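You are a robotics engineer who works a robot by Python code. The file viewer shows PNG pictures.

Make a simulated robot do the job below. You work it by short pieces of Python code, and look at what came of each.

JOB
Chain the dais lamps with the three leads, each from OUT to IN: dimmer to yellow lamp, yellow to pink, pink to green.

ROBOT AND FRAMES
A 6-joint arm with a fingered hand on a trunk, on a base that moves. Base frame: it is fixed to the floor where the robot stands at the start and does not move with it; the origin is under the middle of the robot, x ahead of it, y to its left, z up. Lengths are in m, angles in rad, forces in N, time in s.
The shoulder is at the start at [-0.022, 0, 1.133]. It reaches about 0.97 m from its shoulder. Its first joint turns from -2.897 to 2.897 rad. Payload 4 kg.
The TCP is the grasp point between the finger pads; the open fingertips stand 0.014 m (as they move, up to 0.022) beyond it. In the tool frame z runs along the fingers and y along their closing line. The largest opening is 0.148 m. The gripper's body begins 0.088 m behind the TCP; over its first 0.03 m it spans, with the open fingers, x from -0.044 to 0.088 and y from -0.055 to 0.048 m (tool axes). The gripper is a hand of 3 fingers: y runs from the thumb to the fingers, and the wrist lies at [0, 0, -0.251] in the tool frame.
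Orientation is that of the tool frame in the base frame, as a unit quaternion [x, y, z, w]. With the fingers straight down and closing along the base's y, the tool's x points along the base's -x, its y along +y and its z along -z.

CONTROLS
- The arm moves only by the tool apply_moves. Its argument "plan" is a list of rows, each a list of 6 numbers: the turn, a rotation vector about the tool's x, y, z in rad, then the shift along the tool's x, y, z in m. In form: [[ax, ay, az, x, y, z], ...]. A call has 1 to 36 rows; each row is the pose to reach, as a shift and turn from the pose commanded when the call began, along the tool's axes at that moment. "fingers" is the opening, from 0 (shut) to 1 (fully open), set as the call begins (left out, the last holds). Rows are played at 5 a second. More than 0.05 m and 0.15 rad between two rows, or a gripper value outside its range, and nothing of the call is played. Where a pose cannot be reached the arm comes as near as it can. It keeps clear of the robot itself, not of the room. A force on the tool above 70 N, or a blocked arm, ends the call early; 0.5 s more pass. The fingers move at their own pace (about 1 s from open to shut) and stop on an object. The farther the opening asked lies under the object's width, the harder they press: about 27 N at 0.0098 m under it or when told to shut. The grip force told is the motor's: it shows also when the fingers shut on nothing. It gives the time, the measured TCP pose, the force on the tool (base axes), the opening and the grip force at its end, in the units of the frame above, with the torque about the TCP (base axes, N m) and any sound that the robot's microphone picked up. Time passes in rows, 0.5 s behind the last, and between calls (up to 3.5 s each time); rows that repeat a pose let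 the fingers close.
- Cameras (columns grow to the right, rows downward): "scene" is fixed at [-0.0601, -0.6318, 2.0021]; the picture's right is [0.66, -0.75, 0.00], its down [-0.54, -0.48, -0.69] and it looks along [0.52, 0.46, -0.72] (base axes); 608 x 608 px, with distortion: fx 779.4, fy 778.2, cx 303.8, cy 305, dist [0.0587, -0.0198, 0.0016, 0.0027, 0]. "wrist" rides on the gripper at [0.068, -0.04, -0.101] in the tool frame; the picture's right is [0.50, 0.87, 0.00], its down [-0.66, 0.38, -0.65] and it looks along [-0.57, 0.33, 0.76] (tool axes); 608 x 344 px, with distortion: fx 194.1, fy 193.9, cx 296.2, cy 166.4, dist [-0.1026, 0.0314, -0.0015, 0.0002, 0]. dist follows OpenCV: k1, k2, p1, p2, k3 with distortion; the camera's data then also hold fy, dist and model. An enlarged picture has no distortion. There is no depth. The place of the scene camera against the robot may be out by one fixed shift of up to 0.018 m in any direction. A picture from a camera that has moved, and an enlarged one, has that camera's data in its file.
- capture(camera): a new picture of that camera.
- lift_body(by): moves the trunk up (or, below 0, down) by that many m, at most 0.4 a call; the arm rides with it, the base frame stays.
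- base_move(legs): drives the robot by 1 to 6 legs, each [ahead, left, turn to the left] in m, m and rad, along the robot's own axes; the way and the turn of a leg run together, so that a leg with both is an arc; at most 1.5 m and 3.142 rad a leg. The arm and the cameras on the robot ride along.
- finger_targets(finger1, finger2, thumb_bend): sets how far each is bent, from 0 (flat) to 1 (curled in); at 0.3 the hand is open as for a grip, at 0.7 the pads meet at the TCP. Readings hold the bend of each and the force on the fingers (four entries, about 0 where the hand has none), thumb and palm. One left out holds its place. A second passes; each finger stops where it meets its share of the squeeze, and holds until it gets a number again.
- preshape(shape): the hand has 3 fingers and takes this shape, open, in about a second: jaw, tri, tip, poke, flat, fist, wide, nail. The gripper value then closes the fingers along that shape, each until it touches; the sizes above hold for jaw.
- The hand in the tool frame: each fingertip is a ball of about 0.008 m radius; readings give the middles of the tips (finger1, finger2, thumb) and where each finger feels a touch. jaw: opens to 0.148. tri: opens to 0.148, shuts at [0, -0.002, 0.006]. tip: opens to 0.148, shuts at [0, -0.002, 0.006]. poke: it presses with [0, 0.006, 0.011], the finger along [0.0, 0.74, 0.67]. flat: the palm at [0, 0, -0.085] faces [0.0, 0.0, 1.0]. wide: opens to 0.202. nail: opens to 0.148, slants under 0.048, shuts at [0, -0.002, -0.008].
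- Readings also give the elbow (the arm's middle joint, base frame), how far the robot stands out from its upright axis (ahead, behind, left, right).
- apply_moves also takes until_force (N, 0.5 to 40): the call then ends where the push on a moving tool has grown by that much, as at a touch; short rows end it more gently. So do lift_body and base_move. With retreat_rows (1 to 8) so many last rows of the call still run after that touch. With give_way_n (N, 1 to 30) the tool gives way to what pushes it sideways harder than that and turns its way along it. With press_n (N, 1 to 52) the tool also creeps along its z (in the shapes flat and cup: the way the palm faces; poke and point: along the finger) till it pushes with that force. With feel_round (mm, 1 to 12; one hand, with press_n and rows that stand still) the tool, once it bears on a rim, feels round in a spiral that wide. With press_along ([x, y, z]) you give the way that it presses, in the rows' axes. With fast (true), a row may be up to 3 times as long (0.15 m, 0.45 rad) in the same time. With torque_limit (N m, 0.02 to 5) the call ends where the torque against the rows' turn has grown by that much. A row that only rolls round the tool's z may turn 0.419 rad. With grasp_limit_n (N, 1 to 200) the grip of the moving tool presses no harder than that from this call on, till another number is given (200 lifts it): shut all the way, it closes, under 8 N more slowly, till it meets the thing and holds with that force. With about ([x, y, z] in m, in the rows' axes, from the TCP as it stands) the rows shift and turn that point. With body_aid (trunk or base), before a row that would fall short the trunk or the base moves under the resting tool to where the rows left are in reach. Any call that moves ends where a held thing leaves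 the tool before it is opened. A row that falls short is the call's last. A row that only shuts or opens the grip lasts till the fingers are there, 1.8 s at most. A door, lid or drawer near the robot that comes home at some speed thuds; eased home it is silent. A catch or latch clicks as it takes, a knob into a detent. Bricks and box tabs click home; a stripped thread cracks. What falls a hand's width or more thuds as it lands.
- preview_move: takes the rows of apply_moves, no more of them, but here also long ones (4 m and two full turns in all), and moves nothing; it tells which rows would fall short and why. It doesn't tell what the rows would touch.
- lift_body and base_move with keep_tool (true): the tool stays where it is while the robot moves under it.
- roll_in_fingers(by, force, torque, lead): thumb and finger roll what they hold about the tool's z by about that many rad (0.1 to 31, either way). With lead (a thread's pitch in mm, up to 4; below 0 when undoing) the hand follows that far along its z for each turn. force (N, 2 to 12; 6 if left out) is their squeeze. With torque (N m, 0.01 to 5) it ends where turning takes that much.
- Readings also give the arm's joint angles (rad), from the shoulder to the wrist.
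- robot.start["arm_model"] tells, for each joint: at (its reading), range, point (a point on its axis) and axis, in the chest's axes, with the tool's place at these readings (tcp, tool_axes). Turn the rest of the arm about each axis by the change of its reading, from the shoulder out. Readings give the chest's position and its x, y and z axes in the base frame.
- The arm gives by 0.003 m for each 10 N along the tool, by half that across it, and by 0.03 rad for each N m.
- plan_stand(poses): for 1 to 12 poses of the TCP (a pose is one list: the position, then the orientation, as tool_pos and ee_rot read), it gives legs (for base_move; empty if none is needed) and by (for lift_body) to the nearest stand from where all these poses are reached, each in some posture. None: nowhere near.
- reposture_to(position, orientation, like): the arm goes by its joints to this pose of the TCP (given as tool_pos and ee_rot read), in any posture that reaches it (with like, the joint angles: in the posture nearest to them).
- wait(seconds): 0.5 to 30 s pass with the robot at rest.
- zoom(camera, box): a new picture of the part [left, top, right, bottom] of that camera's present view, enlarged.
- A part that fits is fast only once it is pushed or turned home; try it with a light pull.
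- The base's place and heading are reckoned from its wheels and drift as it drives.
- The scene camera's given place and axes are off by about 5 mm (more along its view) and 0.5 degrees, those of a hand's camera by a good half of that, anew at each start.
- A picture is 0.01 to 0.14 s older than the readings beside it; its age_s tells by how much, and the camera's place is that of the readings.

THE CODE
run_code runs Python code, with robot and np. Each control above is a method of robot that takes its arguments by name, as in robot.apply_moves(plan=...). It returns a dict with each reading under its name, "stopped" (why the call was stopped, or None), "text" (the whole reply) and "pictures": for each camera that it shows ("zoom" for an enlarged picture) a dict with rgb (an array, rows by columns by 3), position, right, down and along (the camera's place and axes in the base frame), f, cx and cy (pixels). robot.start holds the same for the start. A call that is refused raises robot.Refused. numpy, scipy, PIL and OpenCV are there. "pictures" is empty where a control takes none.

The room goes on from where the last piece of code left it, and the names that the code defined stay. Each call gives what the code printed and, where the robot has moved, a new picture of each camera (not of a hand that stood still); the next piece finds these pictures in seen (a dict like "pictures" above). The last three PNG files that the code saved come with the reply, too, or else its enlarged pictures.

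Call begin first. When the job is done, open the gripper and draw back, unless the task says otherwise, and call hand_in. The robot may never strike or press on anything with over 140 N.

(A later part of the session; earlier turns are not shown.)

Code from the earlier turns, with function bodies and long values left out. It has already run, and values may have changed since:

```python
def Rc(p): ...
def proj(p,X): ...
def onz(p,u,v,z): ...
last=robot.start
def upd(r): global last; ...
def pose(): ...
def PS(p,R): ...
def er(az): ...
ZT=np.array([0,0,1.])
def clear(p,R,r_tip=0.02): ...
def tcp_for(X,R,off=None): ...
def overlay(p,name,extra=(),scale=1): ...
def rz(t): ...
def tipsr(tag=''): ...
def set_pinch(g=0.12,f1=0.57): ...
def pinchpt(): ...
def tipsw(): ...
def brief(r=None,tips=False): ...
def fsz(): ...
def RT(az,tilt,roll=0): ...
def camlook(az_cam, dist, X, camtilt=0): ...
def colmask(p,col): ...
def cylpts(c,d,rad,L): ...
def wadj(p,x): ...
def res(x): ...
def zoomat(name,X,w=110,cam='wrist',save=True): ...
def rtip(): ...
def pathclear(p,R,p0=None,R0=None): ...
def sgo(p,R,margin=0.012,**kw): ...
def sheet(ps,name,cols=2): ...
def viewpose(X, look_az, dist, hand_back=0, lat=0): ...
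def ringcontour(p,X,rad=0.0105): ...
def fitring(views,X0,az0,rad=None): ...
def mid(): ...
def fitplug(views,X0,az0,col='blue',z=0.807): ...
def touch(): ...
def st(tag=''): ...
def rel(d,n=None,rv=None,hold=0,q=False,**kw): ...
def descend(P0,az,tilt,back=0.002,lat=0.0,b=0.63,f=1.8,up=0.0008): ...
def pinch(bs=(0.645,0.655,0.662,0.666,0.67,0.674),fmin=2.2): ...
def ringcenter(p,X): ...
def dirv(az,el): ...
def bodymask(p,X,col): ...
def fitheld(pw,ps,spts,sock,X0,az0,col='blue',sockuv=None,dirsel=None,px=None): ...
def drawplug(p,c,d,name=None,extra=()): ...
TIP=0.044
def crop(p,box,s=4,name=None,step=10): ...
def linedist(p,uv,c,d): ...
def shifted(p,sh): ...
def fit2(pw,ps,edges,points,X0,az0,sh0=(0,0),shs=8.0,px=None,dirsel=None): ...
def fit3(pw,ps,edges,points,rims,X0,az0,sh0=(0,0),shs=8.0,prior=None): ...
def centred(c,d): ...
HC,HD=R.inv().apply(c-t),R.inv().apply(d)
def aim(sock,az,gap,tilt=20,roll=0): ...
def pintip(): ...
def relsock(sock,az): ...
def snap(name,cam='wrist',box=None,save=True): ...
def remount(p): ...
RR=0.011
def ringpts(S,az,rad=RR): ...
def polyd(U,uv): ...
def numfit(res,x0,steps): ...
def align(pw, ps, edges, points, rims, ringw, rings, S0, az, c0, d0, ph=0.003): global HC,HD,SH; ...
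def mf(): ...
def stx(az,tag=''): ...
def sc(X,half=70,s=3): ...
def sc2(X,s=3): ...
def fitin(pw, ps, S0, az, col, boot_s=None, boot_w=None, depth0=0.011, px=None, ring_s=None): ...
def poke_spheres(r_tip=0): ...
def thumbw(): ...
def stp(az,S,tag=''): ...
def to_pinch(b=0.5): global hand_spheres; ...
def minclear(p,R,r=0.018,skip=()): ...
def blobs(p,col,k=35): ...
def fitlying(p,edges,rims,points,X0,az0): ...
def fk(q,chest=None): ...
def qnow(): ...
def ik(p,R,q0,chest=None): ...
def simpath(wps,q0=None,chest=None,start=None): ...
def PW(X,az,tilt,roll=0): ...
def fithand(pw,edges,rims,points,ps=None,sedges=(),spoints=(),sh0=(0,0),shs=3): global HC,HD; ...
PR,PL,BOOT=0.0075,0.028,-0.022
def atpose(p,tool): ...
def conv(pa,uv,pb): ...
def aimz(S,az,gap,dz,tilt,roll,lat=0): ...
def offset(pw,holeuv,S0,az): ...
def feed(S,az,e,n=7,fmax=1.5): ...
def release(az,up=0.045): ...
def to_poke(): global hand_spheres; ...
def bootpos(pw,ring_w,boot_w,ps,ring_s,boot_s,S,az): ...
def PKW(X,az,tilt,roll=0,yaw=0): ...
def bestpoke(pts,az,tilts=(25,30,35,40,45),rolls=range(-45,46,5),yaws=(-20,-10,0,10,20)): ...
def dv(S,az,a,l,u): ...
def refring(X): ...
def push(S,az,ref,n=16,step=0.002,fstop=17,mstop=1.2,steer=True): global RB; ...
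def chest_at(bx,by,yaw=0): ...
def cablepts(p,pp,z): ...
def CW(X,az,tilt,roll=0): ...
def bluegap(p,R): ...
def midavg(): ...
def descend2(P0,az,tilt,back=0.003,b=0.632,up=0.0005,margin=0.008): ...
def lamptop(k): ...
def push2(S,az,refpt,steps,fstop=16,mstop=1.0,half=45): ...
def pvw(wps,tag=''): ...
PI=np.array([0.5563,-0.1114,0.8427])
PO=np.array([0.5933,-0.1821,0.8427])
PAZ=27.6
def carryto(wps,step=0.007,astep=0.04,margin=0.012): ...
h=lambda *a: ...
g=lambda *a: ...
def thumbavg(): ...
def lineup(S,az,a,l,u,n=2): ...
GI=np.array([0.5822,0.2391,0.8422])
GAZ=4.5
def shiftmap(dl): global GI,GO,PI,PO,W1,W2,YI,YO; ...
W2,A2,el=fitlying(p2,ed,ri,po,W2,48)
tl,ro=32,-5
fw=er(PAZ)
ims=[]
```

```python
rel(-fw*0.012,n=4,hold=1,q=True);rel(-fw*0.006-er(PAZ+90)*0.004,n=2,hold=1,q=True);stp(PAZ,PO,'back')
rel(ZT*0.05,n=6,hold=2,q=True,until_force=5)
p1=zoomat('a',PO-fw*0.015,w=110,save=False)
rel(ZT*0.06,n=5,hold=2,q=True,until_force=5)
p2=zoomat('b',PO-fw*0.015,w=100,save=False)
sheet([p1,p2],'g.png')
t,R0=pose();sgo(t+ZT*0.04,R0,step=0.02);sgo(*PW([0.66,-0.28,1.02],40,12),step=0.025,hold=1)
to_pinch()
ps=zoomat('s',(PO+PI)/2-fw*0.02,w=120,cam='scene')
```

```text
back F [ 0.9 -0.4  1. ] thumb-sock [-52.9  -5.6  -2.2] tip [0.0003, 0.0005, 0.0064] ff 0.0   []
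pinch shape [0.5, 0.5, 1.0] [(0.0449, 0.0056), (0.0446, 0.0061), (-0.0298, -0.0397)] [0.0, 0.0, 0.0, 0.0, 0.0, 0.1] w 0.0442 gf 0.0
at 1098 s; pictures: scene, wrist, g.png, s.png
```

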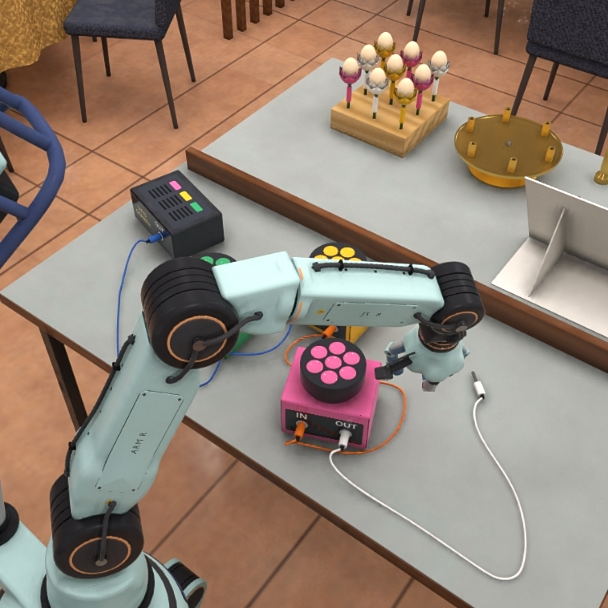

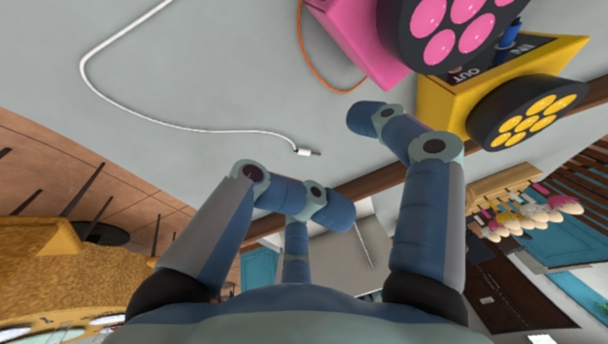

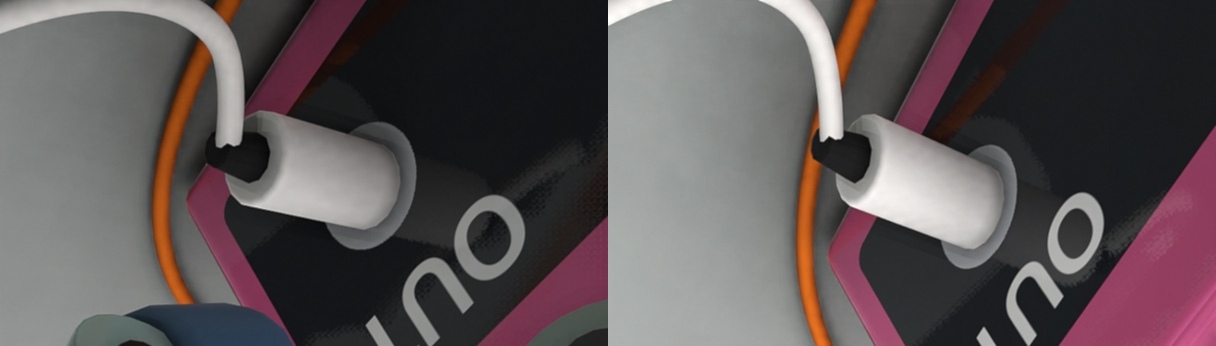

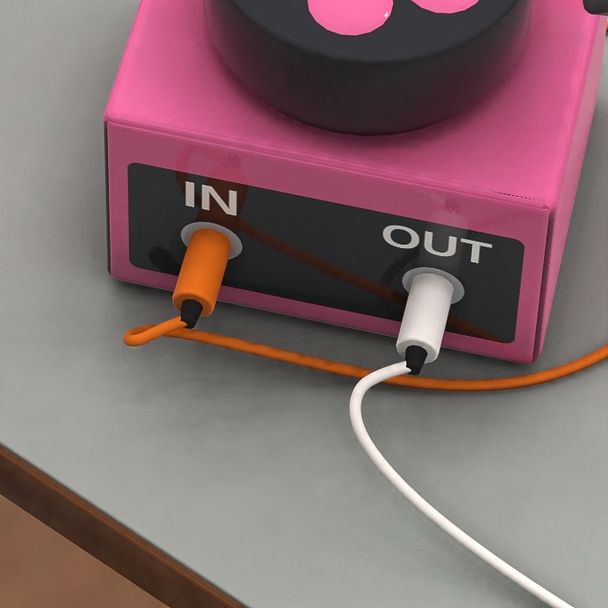

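```python
S2=snap('s2','scene',save=False)
for uv in[(8,298),(140,385),(215,434),(340,515),(470,598)]: print(onz(S2,*uv,0.8).round(3))
pick=[PW(W2+ZT*0.10,A2,17),PW(W2+ZT*0.065,A2,17),PW(W2,A2,17)]
carry=[PW(W2+ZT*0.05,A2,17),PW([0.72,-0.33,0.88],42,17),PW([0.60,-0.335,0.88],32,15),PW([0.515,-0.28,0.875],20,10),PW([0.49,-0.19,0.875],10,6),PW([0.48,-0.08,0.875],5,4),PW([0.49,0.04,0.875],5,5),PW([0.505,0.15,0.87],5,10),PW(dv(GI,GAZ,-0.066,0,0.005),GAZ,15)]
simpath(pick+carry);pvw(pick+carry)
```

```text
[0.405 0.588 0.8  ]
[0.439 0.2   0.8  ]
[0.456 0.01  0.8  ]
[ 0.484 -0.265  0.8  ]
[ 0.511 -0.507  0.8  ]
[ 0.857 -0.304  0.911] q [ 0.44  1.04  0.31  0.37  1.53 -1.32] min|q5| 1.21 err 0.000 margin 0.28 j3 clear (1, None)
[ 0.857 -0.304  0.876] q [ 0.44  1.    0.49  0.38  1.4  -1.37] min|q5| 1.40 err 0.000 margin 0.46 j3 clear (1, None)
[ 0.857 -0.304  0.811] q [ 0.43  1.04  0.61  0.39  1.26 -1.42] min|q5| 1.26 err 0.000 margin 0.57 j3 clear (0.0025, 'table', 'f2', np.float64(1.0))
[ 0.857 -0.304  0.861] q [ 0.44  1.01  0.53  0.38  1.36 -1.38] min|q5| 1.31 err 0.000 margin 0.50 j3 clear (0.0066, 'table', 'f1', np.float64(0.08))
[ 0.713 -0.337  0.883] q [ 0.59  0.53  1.42  0.47  1.   -1.56] min|q5| 1.00 err 0.000 margin 1.00 j5 clear (1, None)
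[ 0.592 -0.34   0.884] q [ 0.72  0.3   1.85  0.52  0.83 -1.61] min|q5| 0.83 err 0.000 margin 0.71 j3 clear (1, None)
[ 0.506 -0.283  0.879] q [ 0.69  0.07  2.2   0.45  0.67 -1.36] min|q5| 0.67 err 0.000 margin 0.37 j3 clear (1, None)
[ 0.481 -0.192  0.88 ] q [ 0.44 -0.09  2.38  0.25  0.6  -0.8 ] min|q5| 0.60 err 0.000 margin 0.19 j3 clear (1, None)
[ 0.471 -0.081  0.88 ] q [ 0.03 -0.17  2.45  0.03  0.59 -0.14] min|q5| 0.59 err 0.000 margin 0.12 j3 clear (0.0347, 'pink', 'f1', np.float64(0.58))
[0.481 0.039 0.88 ] q [-0.39 -0.09  2.38 -0.18  0.6   0.44] min|q5| 0.59 err 0.000 margin 0.19 j3 clear (0.0245, 'pink', 'f2', np.float64(0.42))
[0.496 0.149 0.874] q [-0.69  0.06  2.24 -0.41  0.58  0.93] min|q5| 0.58 err 0.000 margin 0.32 j3 clear (1, None)
[0.507 0.233 0.851] q [-0.86  0.24  2.11 -0.65  0.56  1.3 ] min|q5| 0.56 err 0.000 margin 0.45 j3 clear (1, None)
 20 every row is in reach
at 1098 s; pictures: scene, wrist
```

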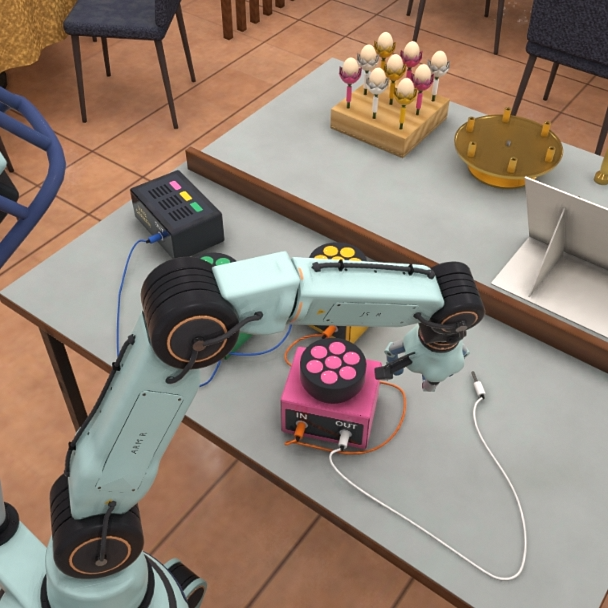

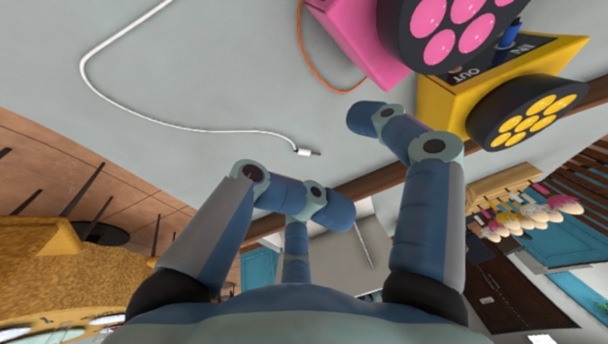

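```python
w=[PW([0.76,-0.30,0.94],A2,17),PW(W2+ZT*0.065,A2,17)]
for p,R in w: sgo(p,R,step=0.02,astep=0.1,hold=1)
upd(robot.wait(seconds=0.5))
p1=zoomat('a',W2,w=110,save=False);crop(drawplug(p1,W2,er(A2)),(0,0,608,344),2,'a.png')
```

```text
at 1102 s; pictures: scene, wrist, a.png
```

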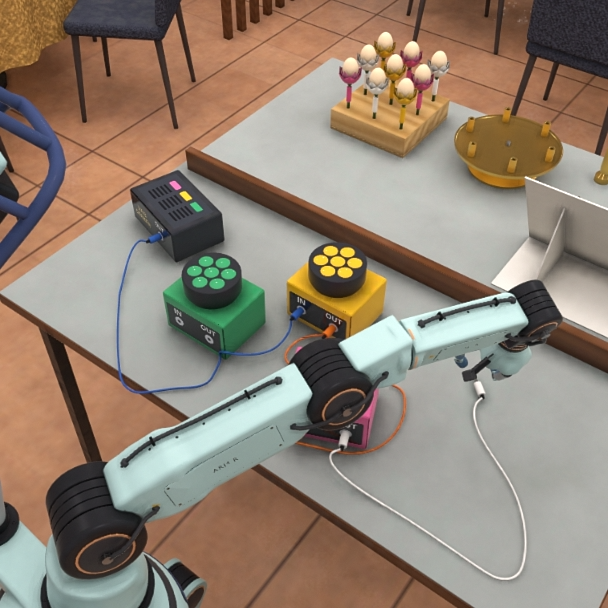

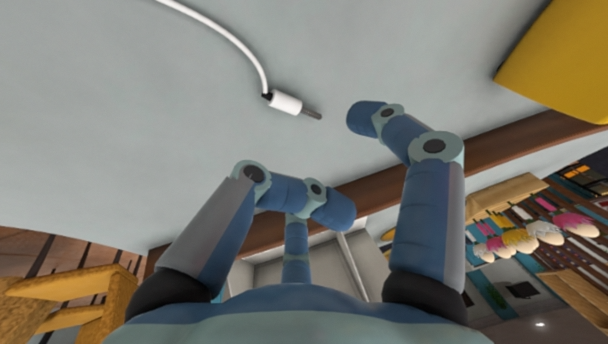

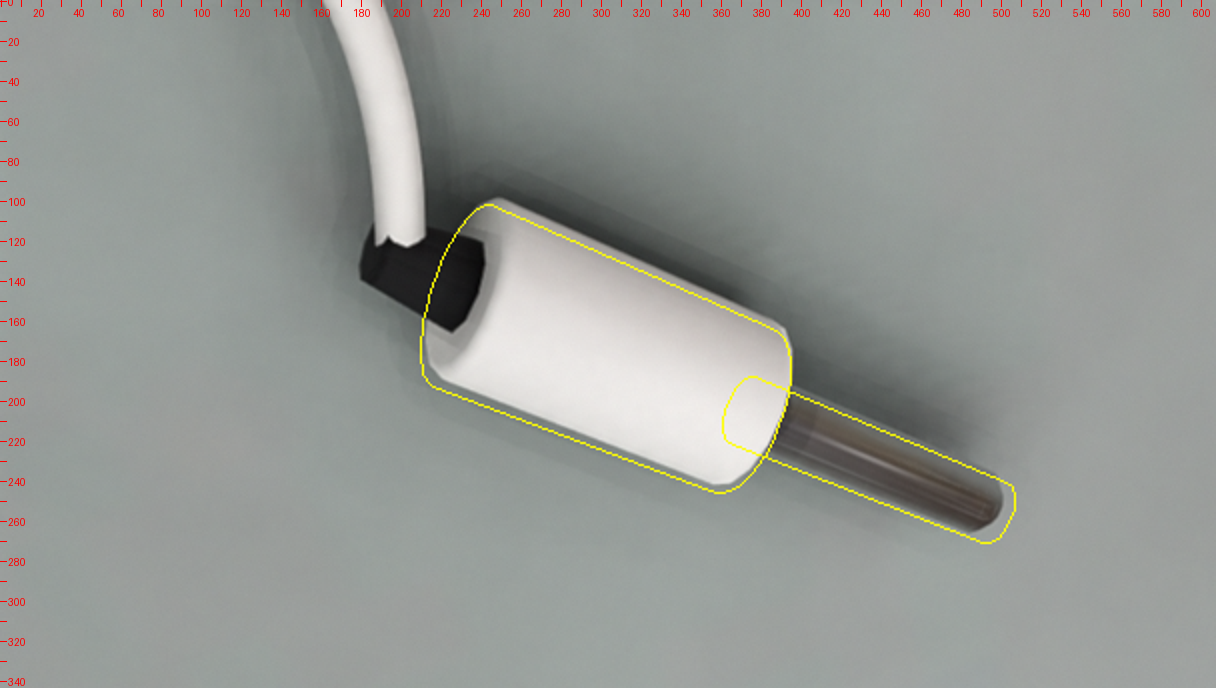

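```python
W2=W2+er(A2+90)*0.0005;W2[2]=0.8075
descend2(W2,A2,17,b=0.636,back=0.002)
for i in range(4):
    rel(ZT*-0.0005,n=1,hold=5,q=True);m=midavg();print(mf(),np.round([(m-W2)@er(A2),(m-W2)@er(A2+90),m[2]],4),last['finger forces'][:2],touch())
    if max(last['finger forces'][:2])>0.5 or mf()[2]>0.9: break
p2=zoomat('a',W2,w=120)
```

```text
err [0.0011 0.0007 0.    ]
low t 1107.5 z 0.8157 F [0.2, 0.5, 0.3] tips [[0.0189, 0.0097, 0.0061], [-0.0185, 0.0099, 0.0065]] ff [0.0, 0.0, 0.0]  
0.645 t 1108.4 z 0.8158 F [0.1, -0.5, -0.9] tips [[0.0168, 0.0093, 0.0058], [-0.0168, 0.0085, 0.0062]] ff [0.0, 0.0, 0.0]  
0.652 t 1109.2 z 0.8157 F [0.7, 0.2, -0.1] tips [[0.0152, 0.0071, 0.0065], [-0.015, 0.0082, 0.0057]] ff [0.1, 0.1, 0.1]  
  STOP: stopped in row 9: the force on the tool changed by as much as was asked; the commanded pos
touch t 1111.5 z 0.8123 F [0.8, 0.3, -0.4] tips [[0.0159, 0.0084, 0.0056], [-0.0146, 0.0086, 0.0062]] ff [0.0, 0.1, 0.1]  stopped in row 9: the force on the tool changed by as much a
up t 1112.1 z 0.8124 F [0.3, 0.4, 0.0] tips [[0.0147, 0.0086, 0.0057], [-0.0146, 0.0086, 0.0062]] ff [0.3, 0.2, 0.0] [[0.0118, 0.0061, 0.0109], -, -] 
[[ 0.8503 -0.2859  0.8095]
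 [ 0.8732 -0.3042  0.809 ]] G [ 0.8613 -0.2971  0.8075]
[-0.1   0.19  0.46] [-0.0004  0.0006  0.8101] [0.2, 0.3] [[0.014, 0.0048, 0.0131], -, -]
[ 0.03 -0.23  0.41] [0.0007 0.0006 0.811 ] [0.2, 0.0] 
[ 0.04 -0.07  1.49] [ 0.0007 -0.0004  0.8107] [1.0, 1.1] [[0.0148, 0.0056, 0.0152], [-0.0148, 0.0043, 0.0137], -]
at 1117 s; pictures: scene, wrist, a.png
```

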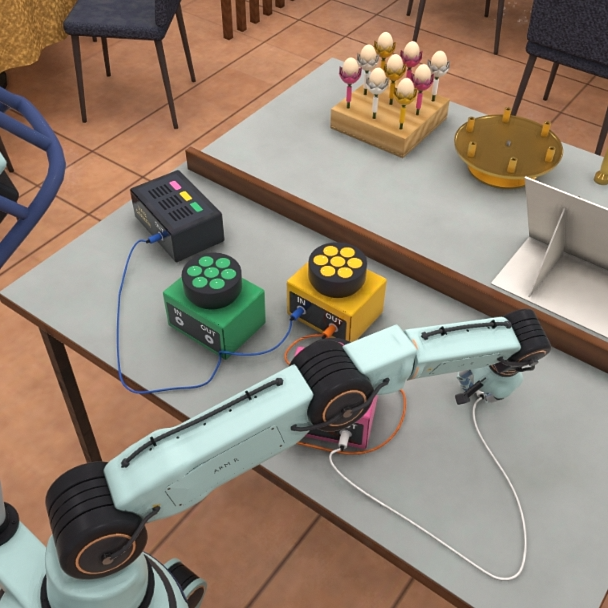

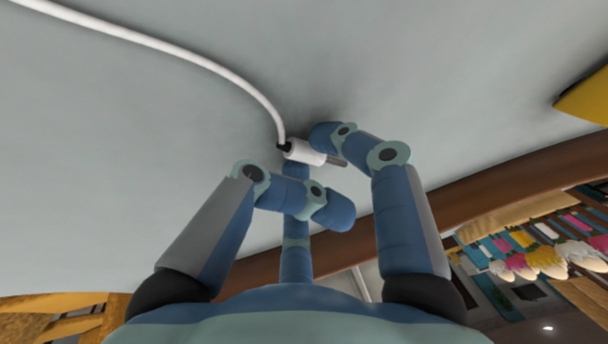

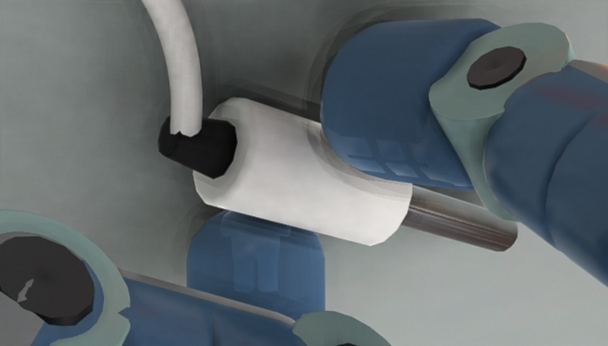

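```python
rel(ZT*0.0008,n=1,hold=4,q=True);print(mf(),last['finger forces'][:2],touch())
pinch(bs=(0.659,0.664,0.667,0.670),fmin=1.2)
if min(last['finger forces'][:2])>0.8:
    rel(ZT*0.01,n=5,hold=1,q=True);st('10')
if min(last['finger forces'][:2])>0.8:
    rel(ZT*0.03,n=8,hold=3,q=True);st('40')
p1=zoomat('a',mid(),w=120)
```

```text
STOP: stopped in row 3: the held thing left the tool; the commanded pose is now the measured one
[0.21 0.37 0.96] [0.3, 0.7] [-, [-0.0128, 0.0067, 0.0116], -]
0.659 t 1119.0 z 0.8129 F [-0.4, -0.2, -0.4] tips [[0.0148, 0.0085, 0.0053], [-0.0146, 0.0086, 0.0062]] ff [0.0, 0.2, 0.1] [-, [-0.0154, 0.0056, 0.0141], -] 
0.664 t 1120.2 z 0.8125 F [-0.3, -0.1, 0.2] tips [[0.0108, 0.0067, 0.0048], [-0.0162, 0.0078, 0.0047]] ff [2.9, 2.7, 0.0] [[0.0048, 0.0061, 0.0056], [-0.0101, 0.0075, 0.0068], -] 
10 t 1121.7 z 0.8232 F [-1.1, 0.2, -1.0] tips [[0.0108, 0.0067, 0.0048], [-0.0162, 0.0078, 0.0047]] ff [2.8, 2.9, 0.1] [[0.0051, 0.0065, 0.0066], [-0.0094, 0.008, 0.0072], -] 
40 t 1124.1 z 0.8526 F [0.3, 0.3, 0.6] tips [[0.0108, 0.0067, 0.0048], [-0.0162, 0.0078, 0.0047]] ff [2.8, 2.8, 0.0] [[0.005, 0.0075, 0.0065], [-0.0098, 0.008, 0.0076], -]
at 1124 s; pictures: scene, wrist, a.png
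```

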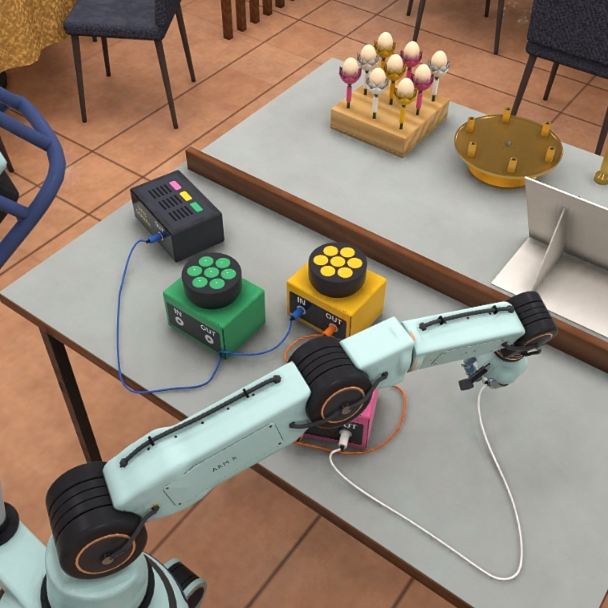

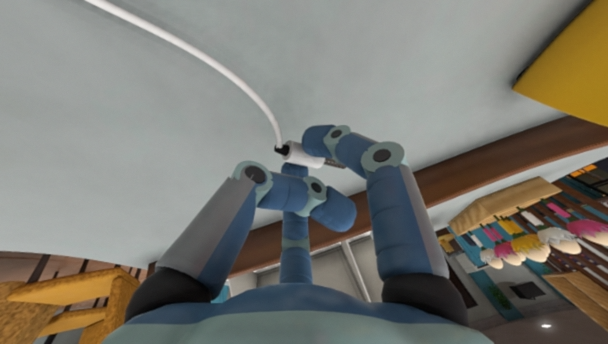

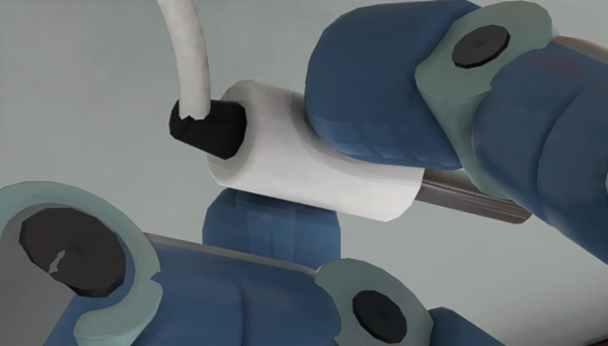

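```python
carry=[PW([0.78,-0.31,0.875],40,17),PW([0.69,-0.325,0.89],20,15),PW([0.60,-0.325,0.90],-15,10),PW([0.535,-0.28,0.905],-45,6),PW([0.51,-0.19,0.91],-55,4),PW([0.50,-0.08,0.91],-55,3),PW([0.505,0.03,0.90],-50,4),PW([0.505,0.14,0.885],-40,6),PW([0.505,0.21,0.865],-25,8),PW(dv(GI,GAZ,-0.066,0,0.005),GAZ,15)]
simpath(carry);pvw(carry)
carryto(carry[:3])
p1=zoomat('a',mid(),w=120)
```

```text
[ 0.772 -0.316  0.878] q [ 0.51  0.64  1.22  0.43  1.04 -1.4 ] min|q5| 1.04 err 0.000 margin 0.96 j5 clear (1, None)
[ 0.681 -0.328  0.894] q [ 0.58  0.39  1.63  0.43  0.84 -1.18] min|q5| 0.84 err 0.000 margin 0.94 j3 clear (1, None)
[ 0.591 -0.323  0.904] q [ 0.6   0.19  1.92  0.25  0.72 -0.49] min|q5| 0.72 err 0.000 margin 0.65 j3 clear (1, None)
[ 0.529 -0.274  0.91 ] q [0.53 0.03 2.12 0.11 0.73 0.2 ] min|q5| 0.71 err 0.000 margin 0.45 j3 clear (1, None)
[ 0.505 -0.183  0.915] q [ 0.31 -0.1   2.25  0.02  0.76  0.64] min|q5| 0.73 err 0.000 margin 0.32 j3 clear (0.0335, 'pink', 'f1', np.float64(1.0))
[ 0.495 -0.073  0.916] q [-0.04 -0.16  2.31 -0.07  0.77  1.05] min|q5| 0.76 err 0.000 margin 0.26 j3 clear (0.0177, 'pink', 'f1', np.float64(0.92))
[0.499 0.037 0.905] q [-0.4  -0.07  2.25 -0.21  0.77  1.42] min|q5| 0.77 err 0.000 margin 0.31 j3 clear (0.0215, 'pink', 'f1', np.float64(0.08))
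[0.498 0.146 0.89 ] q [-0.69  0.09  2.13 -0.33  0.78  1.62] min|q5| 0.77 err 0.000 margin 0.44 j3 clear (1, None)
[0.497 0.214 0.87 ] q [-0.83  0.22  2.04 -0.41  0.75  1.56] min|q5| 0.75 err 0.000 margin 0.53 j3 clear (1, None)
[0.507 0.233 0.851] q [-0.86  0.24  2.11 -0.65  0.56  1.3 ] min|q5| 0.56 err 0.000 margin 0.45 j3 clear (0.0383, 'table', 'f1', np.float64(1.0))
 18 every row is in reach
[ 0.772 -0.316  0.878] [2.8, 2.7] [-0.3, 0.1, 0.2] [[0.0045, 0.007, 0.0059], [-0.0103, 0.0075, 0.0069], -]
[ 0.681 -0.328  0.894] [2.7, 2.7] [-0.9, 0.4, -0.5] [[0.0052, 0.0064, 0.0064], [-0.0104, 0.0076, 0.0068], -]
[ 0.591 -0.323  0.904] [2.8, 2.7] [-0.4, -0.2, 0.5] [[0.0045, 0.0068, 0.0076], [-0.0094, 0.0086, 0.0069], -]
at 1134 s; pictures: scene, wrist, a.png
```

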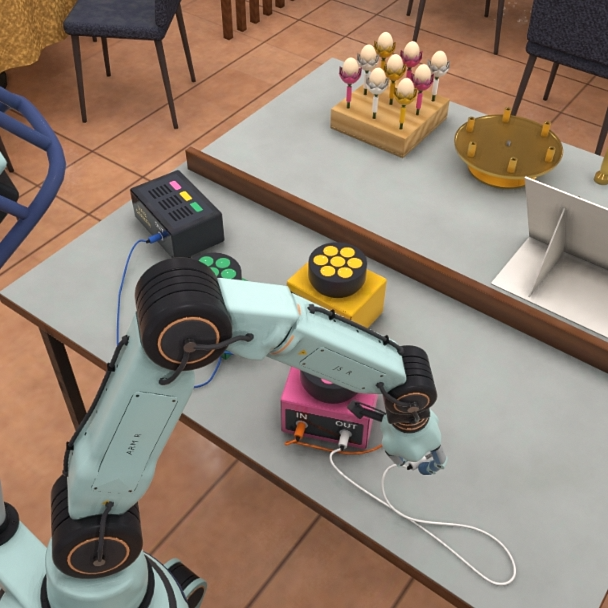

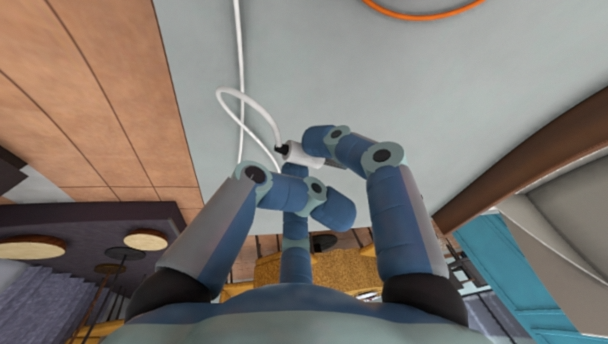

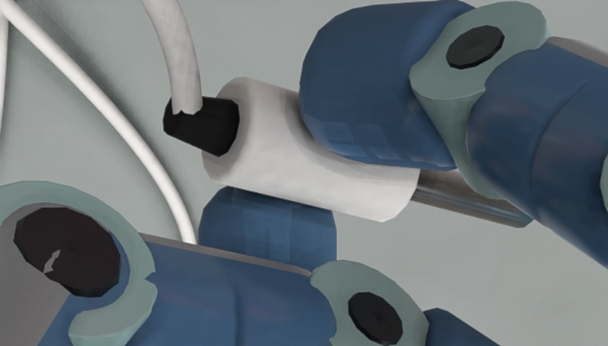

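```python
carry[3]=PW([0.545,-0.27,0.905],-50,6)
carry[4]=PW([0.515,-0.185,0.912],-60,4)
carryto(carry[3:6])
p1=zoomat('a',mid(),w=120)
ps=zoomat('s',[0.52,-0.2,0.82],w=220,cam='scene')
```

```text
[ 0.539 -0.263  0.91 ] [2.7, 2.7] [0.2, 0.5, -0.4] [[0.0051, 0.007, 0.0066], [-0.0104, 0.0081, 0.0065], -]
[ 0.511 -0.177  0.917] [2.7, 2.7] [0.4, -0.8, -1.2] [[0.0049, 0.007, 0.007], [-0.0097, 0.0084, 0.0067], -]
[ 0.495 -0.073  0.916] [2.7, 2.7] [0.4, 0.3, 0.8] [[0.005, 0.0072, 0.0071], [-0.0095, 0.0076, 0.0068], -]
at 1144 s; pictures: scene, wrist, a.png, s.png
```

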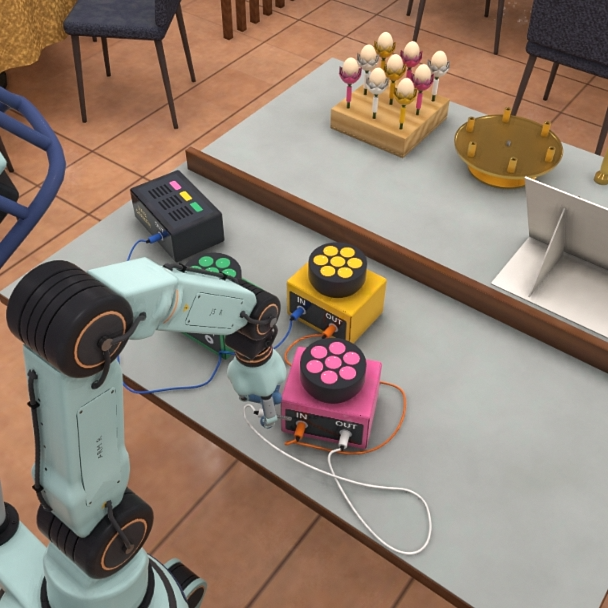

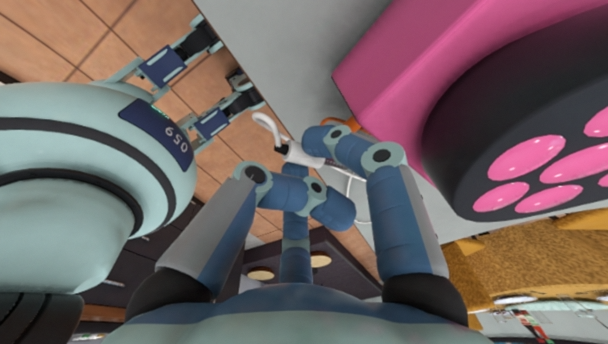

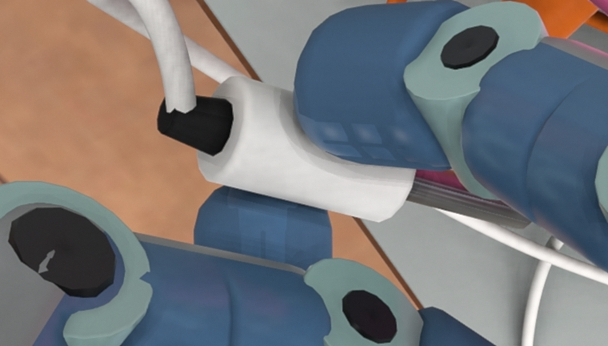

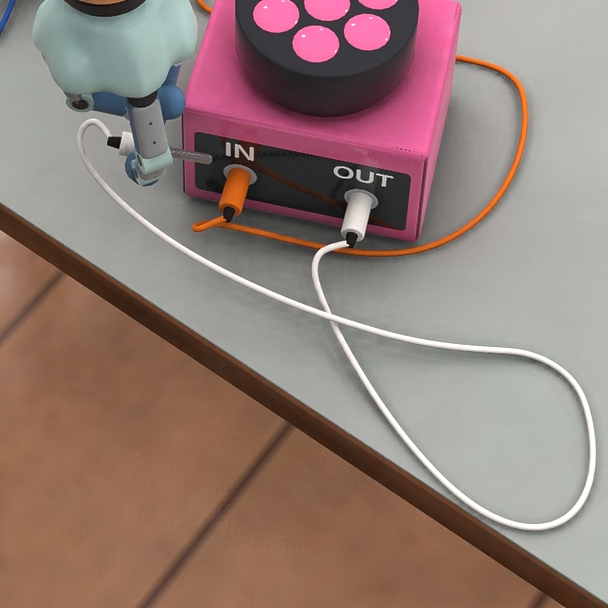

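```python
w=[PW([0.515,0.03,0.90],-50,4),PW([0.515,0.14,0.885],-45,6),PW([0.515,0.225,0.86],-40,8)]
simpath(w)
carryto(w)
upd(robot.wait(seconds=0.6))
p1=zoomat('a',mid()+er(-40)*0.012,w=120,save=False);crop(p1,(0,0,608,344),2,'a.png')
ps=zoomat('s',mid()+er(-40)*0.015,w=102,cam='scene',save=False);crop(ps,(154,154,454,454),3,'s.png')
```

```text
[0.509 0.037 0.905] q [-0.39 -0.05  2.22 -0.2   0.78  1.4 ] min|q5| 0.77 err 0.000 margin 0.34 j3 clear (0.0194, 'pink', 'f1', np.float64(0.08))
[0.509 0.146 0.89 ] q [-0.68  0.11  2.09 -0.32  0.8   1.68] min|q5| 0.78 err 0.000 margin 0.47 j3 clear (0.0373, 'green', 'f1', np.float64(1.0))
[0.508 0.231 0.865] q [-0.84  0.29  1.94 -0.4   0.81  1.81] min|q5| 0.80 err 0.000 margin 0.62 j3 clear (0.0228, 'green', 'f1', np.float64(1.0))
[0.509 0.037 0.905] [2.6, 2.8] [0.6, 0.0, -0.8] [[0.0038, 0.0073, 0.0068], [-0.0102, 0.0077, 0.0065], -]
[0.509 0.146 0.89 ] [2.6, 2.8] [-0.5, -0.4, -0.4] [[0.0033, 0.0063, 0.0072], [-0.01, 0.0074, 0.0069], -]
[0.508 0.231 0.865] [2.4, 2.6] [-0.4, 0.0, -0.6] [[0.0043, 0.0065, 0.0077], [-0.0103, 0.0078, 0.0067], -]
at 1155 s; pictures: scene, wrist, a.png, s.png
```

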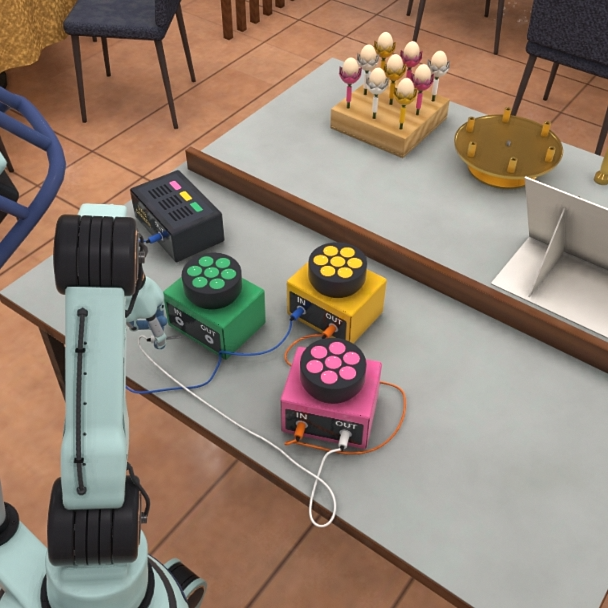

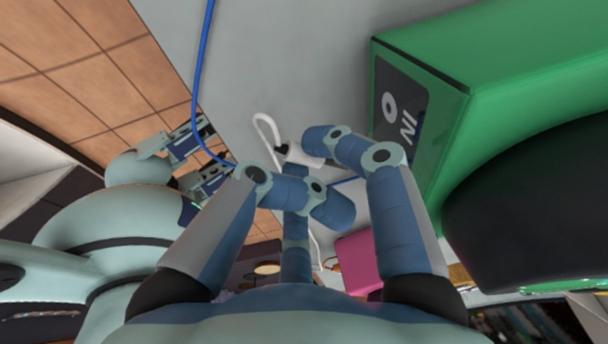

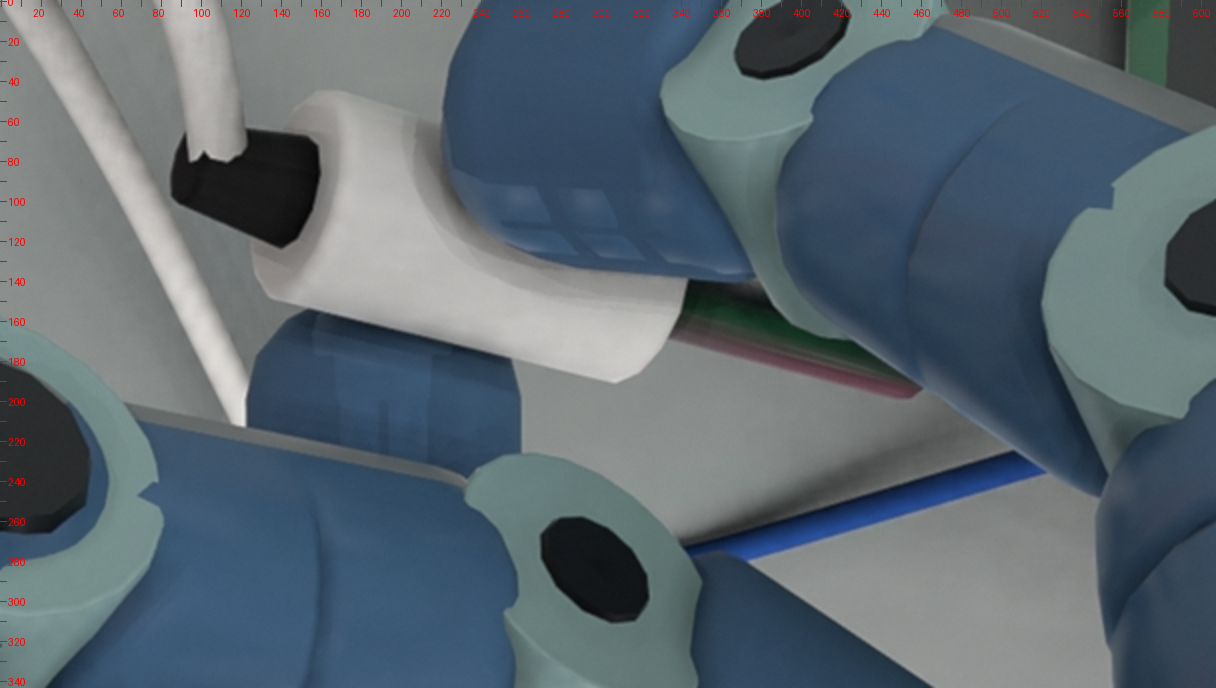

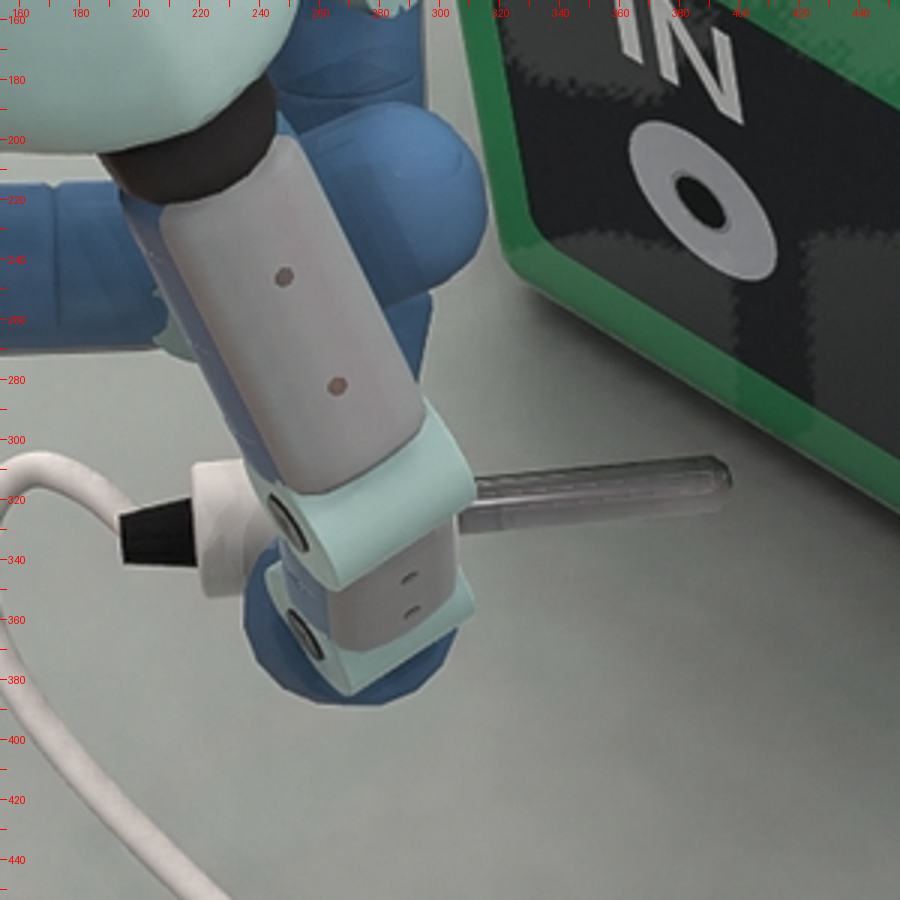

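```python
ed=[(h(285,301),PR),(h(500,355),PR),(h(600,380),PR),(h(355,94),PR),(h(435,120),PR),(h(680,341),.003),(h(885,395),.003)]
ri=[(-PL/2,h(253,250)),(-PL/2,h(257,277)),(-PL/2,h(297,107)),(PL/2,h(688,285)),(PL/2,h(677,325)),(PL/2,h(647,365))]
po=[(BOOT,h(190,170))]
se=[(g(205,462),PR),(g(238,459),PR),(g(212,597),PR),(g(238,595),PR),(g(485,477),.003),(g(700,456),.003),(g(470,534),.003),(g(700,513),.003)]
sp=[(TIP,g(735,481)),(BOOT,g(122,540))]
sh0=ringcenter(ps,GI)-proj(ps,GI);print(sh0)
c,d=fithand(p1,ed,ri,po,ps,se,sp,sh0=sh0,shs=4)
drawplug(p1,c,d,'b.png')
w=[aimz(GI,GAZ,0.022,0.005,15,0),aimz(GI,GAZ,0.008,0,15,0)];simpath(w)
carryto(w,step=0.005)
upd(robot.wait(seconds=0.6))
p1=zoomat('a',GI-er(GAZ)*0.025,w=120,save=False);t,R=p1['tool']
crop(drawplug(p1,t+R.apply(HC),R.apply(HD),extra=[GI]),(0,0,608,344),2,'a.png');print(relsock(GI,GAZ))
ps=zoomat('s',GI-er(GAZ)*0.015,w=102,cam='scene',save=False);crop(drawplug(ps,t+R.apply(HC),R.apply(HD),extra=[GI]),(154,154,454,454),3,'s.png')
```

```text
[-0.1811  6.046 ]
in hand c [-0.0027  0.0095  0.0108] yaw(left+),pitch [ 2.5 11.4] sd [0.0003 0.0002 0.0005 0.221  0.2683] sh [-3.4  4.8]
 res [-0.3 -0.2 -0.2  0.5  0.   0.4  0.1  0.3  0.3  0.2  0.2 -0.2  0.4  0.6 -1.3 -0.2 -0.2 -0.5 -0.4  0.   0.5  0.3  0.4 -0.4  0.1  0.6 -0.6  0.2 -0.8 -0.3]
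[0.505 0.236 0.856] q [-0.85  0.25  2.06 -0.51  0.63  1.21] min|q5| 0.63 err 0.000 margin 0.51 j3 clear (0.0227, 'green', 'f1', np.float64(0.08))
[0.519 0.237 0.851] q [-0.83  0.27  2.03 -0.5   0.62  1.17] min|q5| 0.62 err 0.000 margin 0.54 j3 clear (0.0355, 'green', 'th', np.float64(1.0))
[0.505 0.236 0.856] [2.6, 2.7] [-1.4, 0.0, -0.4] [[0.0043, 0.0072, 0.007], [-0.0098, 0.0081, 0.0071], -]
[0.519 0.237 0.851] [2.6, 2.7] [0.5, 1.0, 0.3] [[0.0044, 0.0073, 0.0067], [-0.0105, 0.0084, 0.0073], -]
(array([-7.1, -1.1, -0.1]), array([0. , 0.1]))
at 1161 s; pictures: scene, wrist, b.png, a.png, s.png
```

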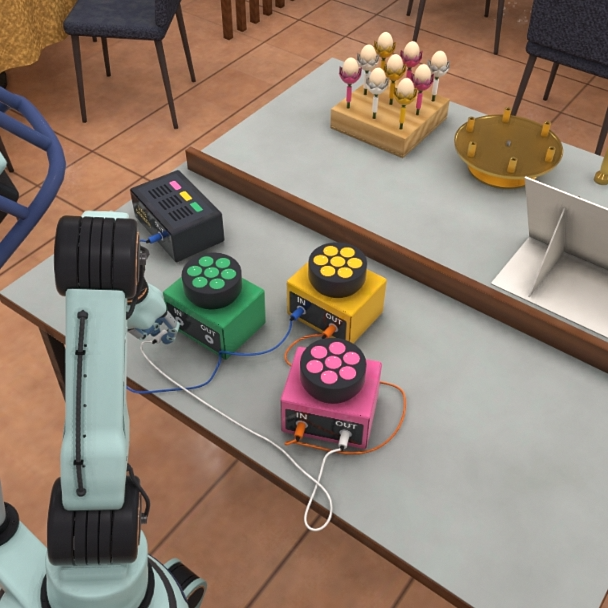

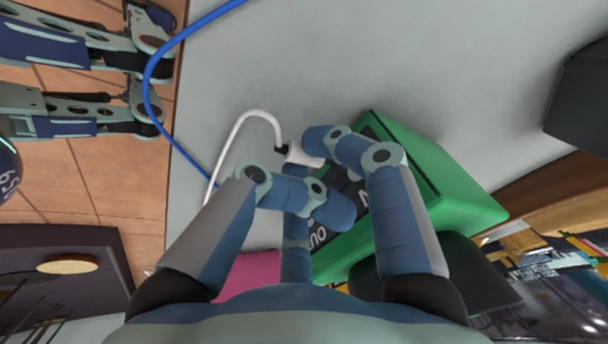

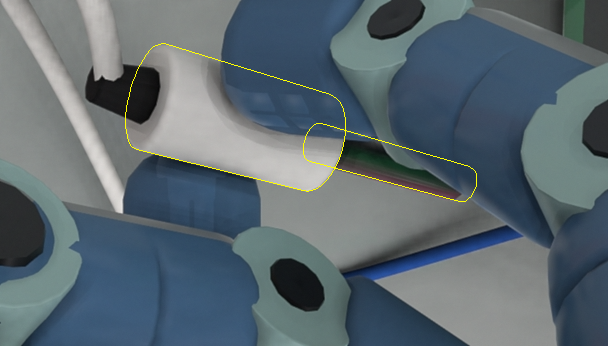

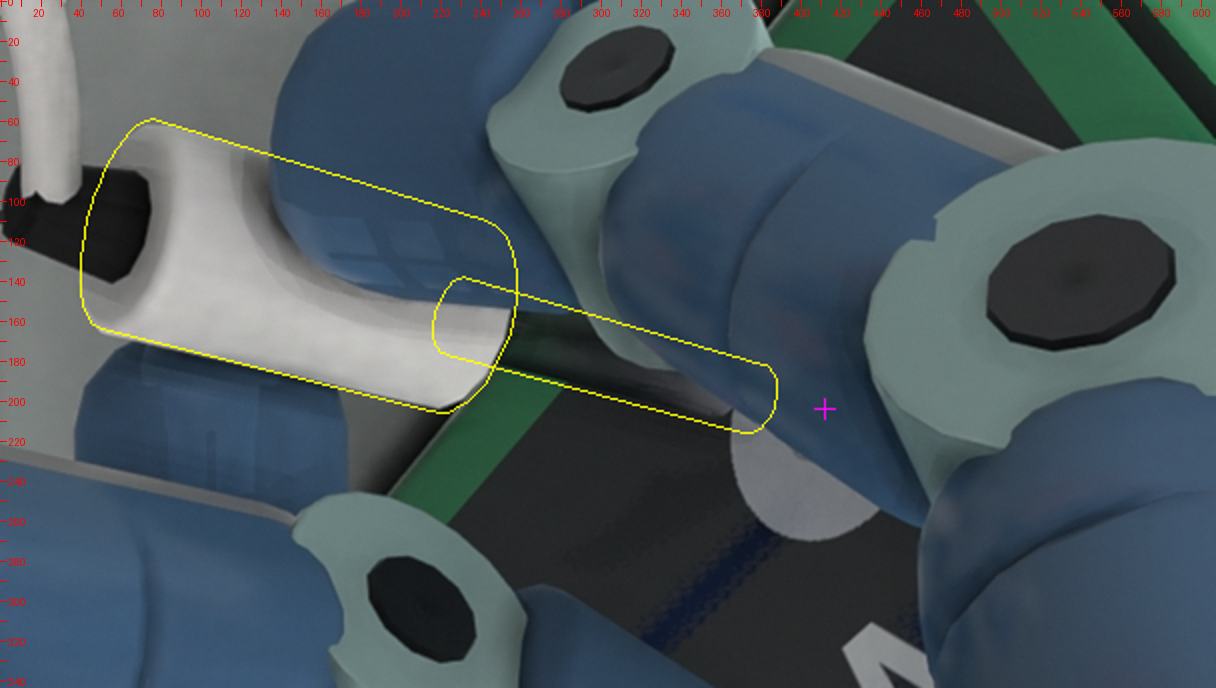

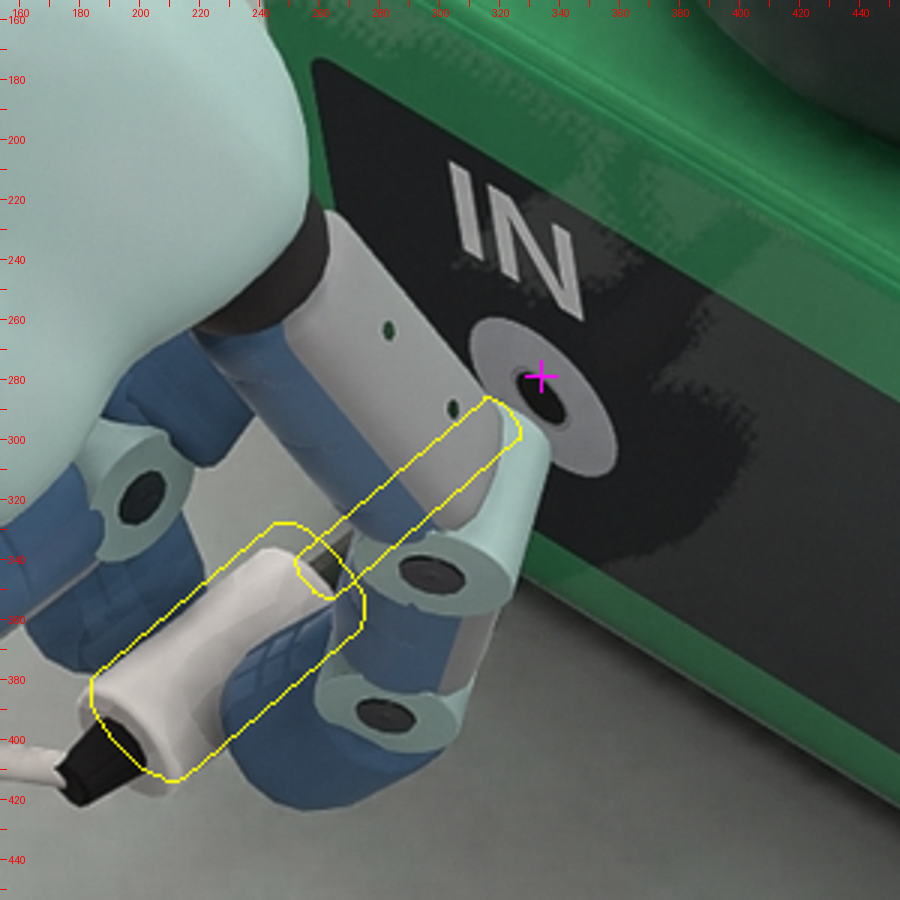

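```python
ed=[(h(110,335),PR),(h(340,386),PR),(h(430,408),PR),(h(170,125),PR),(h(262,152),PR),(h(505,366),.003),(h(700,415),.003)]
ri=[(PL/2,h(511,315)),(PL/2,h(500,352)),(PL/2,h(470,394))]
po=[(BOOT,h(20,210))]
se=[(g(100,685),PR),(g(250,555),PR),(g(170,793),PR),(g(225,750),PR)]
sp=[(BOOT,g(67,786))]
sh0=g(542,397)-proj(ps,GI);print(sh0)
c,d=fithand(p1,ed,ri,po,ps,se,sp,sh0=sh0,shs=4)
rim=[h(731,445),h(740,490),h(765,524),h(810,541),h(850,531),h(875,513)]
Q=proj(p1,ringpts(GI,GAZ,RR))
s=numfit(lambda x:np.array([polyd(Q+x,u) for u in rim]),np.zeros(2),[.2,.2]);print(s.x,s.fun.round(2))
hole=proj(p1,GI)+s.x;print(hole*2)
e=offset(p1,hole,GI,GAZ);print(relsock(GI,GAZ))
sheet([drawplug(p1,c,d),drawplug(shifted(ps,sh0),c,d,extra=[GI])],'g.png')
```

```text
[-0.4871  6.1825]
in hand c [-0.0026  0.0092  0.0106] yaw(left+),pitch [ 2.3 13.2] sd [0.0004 0.0003 0.0006 0.468  0.5999] sh [-4.8  7.1]
 res [-0.1 -0.6 -0.1  0.5  0.4  0.1  0.5  0.1 -0.   0.1  0.  -2.  -2.1  0.5 -0.9 -0.3  0.9  0.6  0.4 -1.1  0.2]
[-0.8937  1.9218] [-0.07 -0.23  0.25  0.1  -0.16 -0.06]
[823.3267 412.2461]
tip-socket [-8.1 -0.6 -1.2] S-S0 [-0.  -0.3  0.2]
(array([-7.5, -1.1, -1.3]), array([-0.1, -1.7]))
at 1161 s; pictures: g.png
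```

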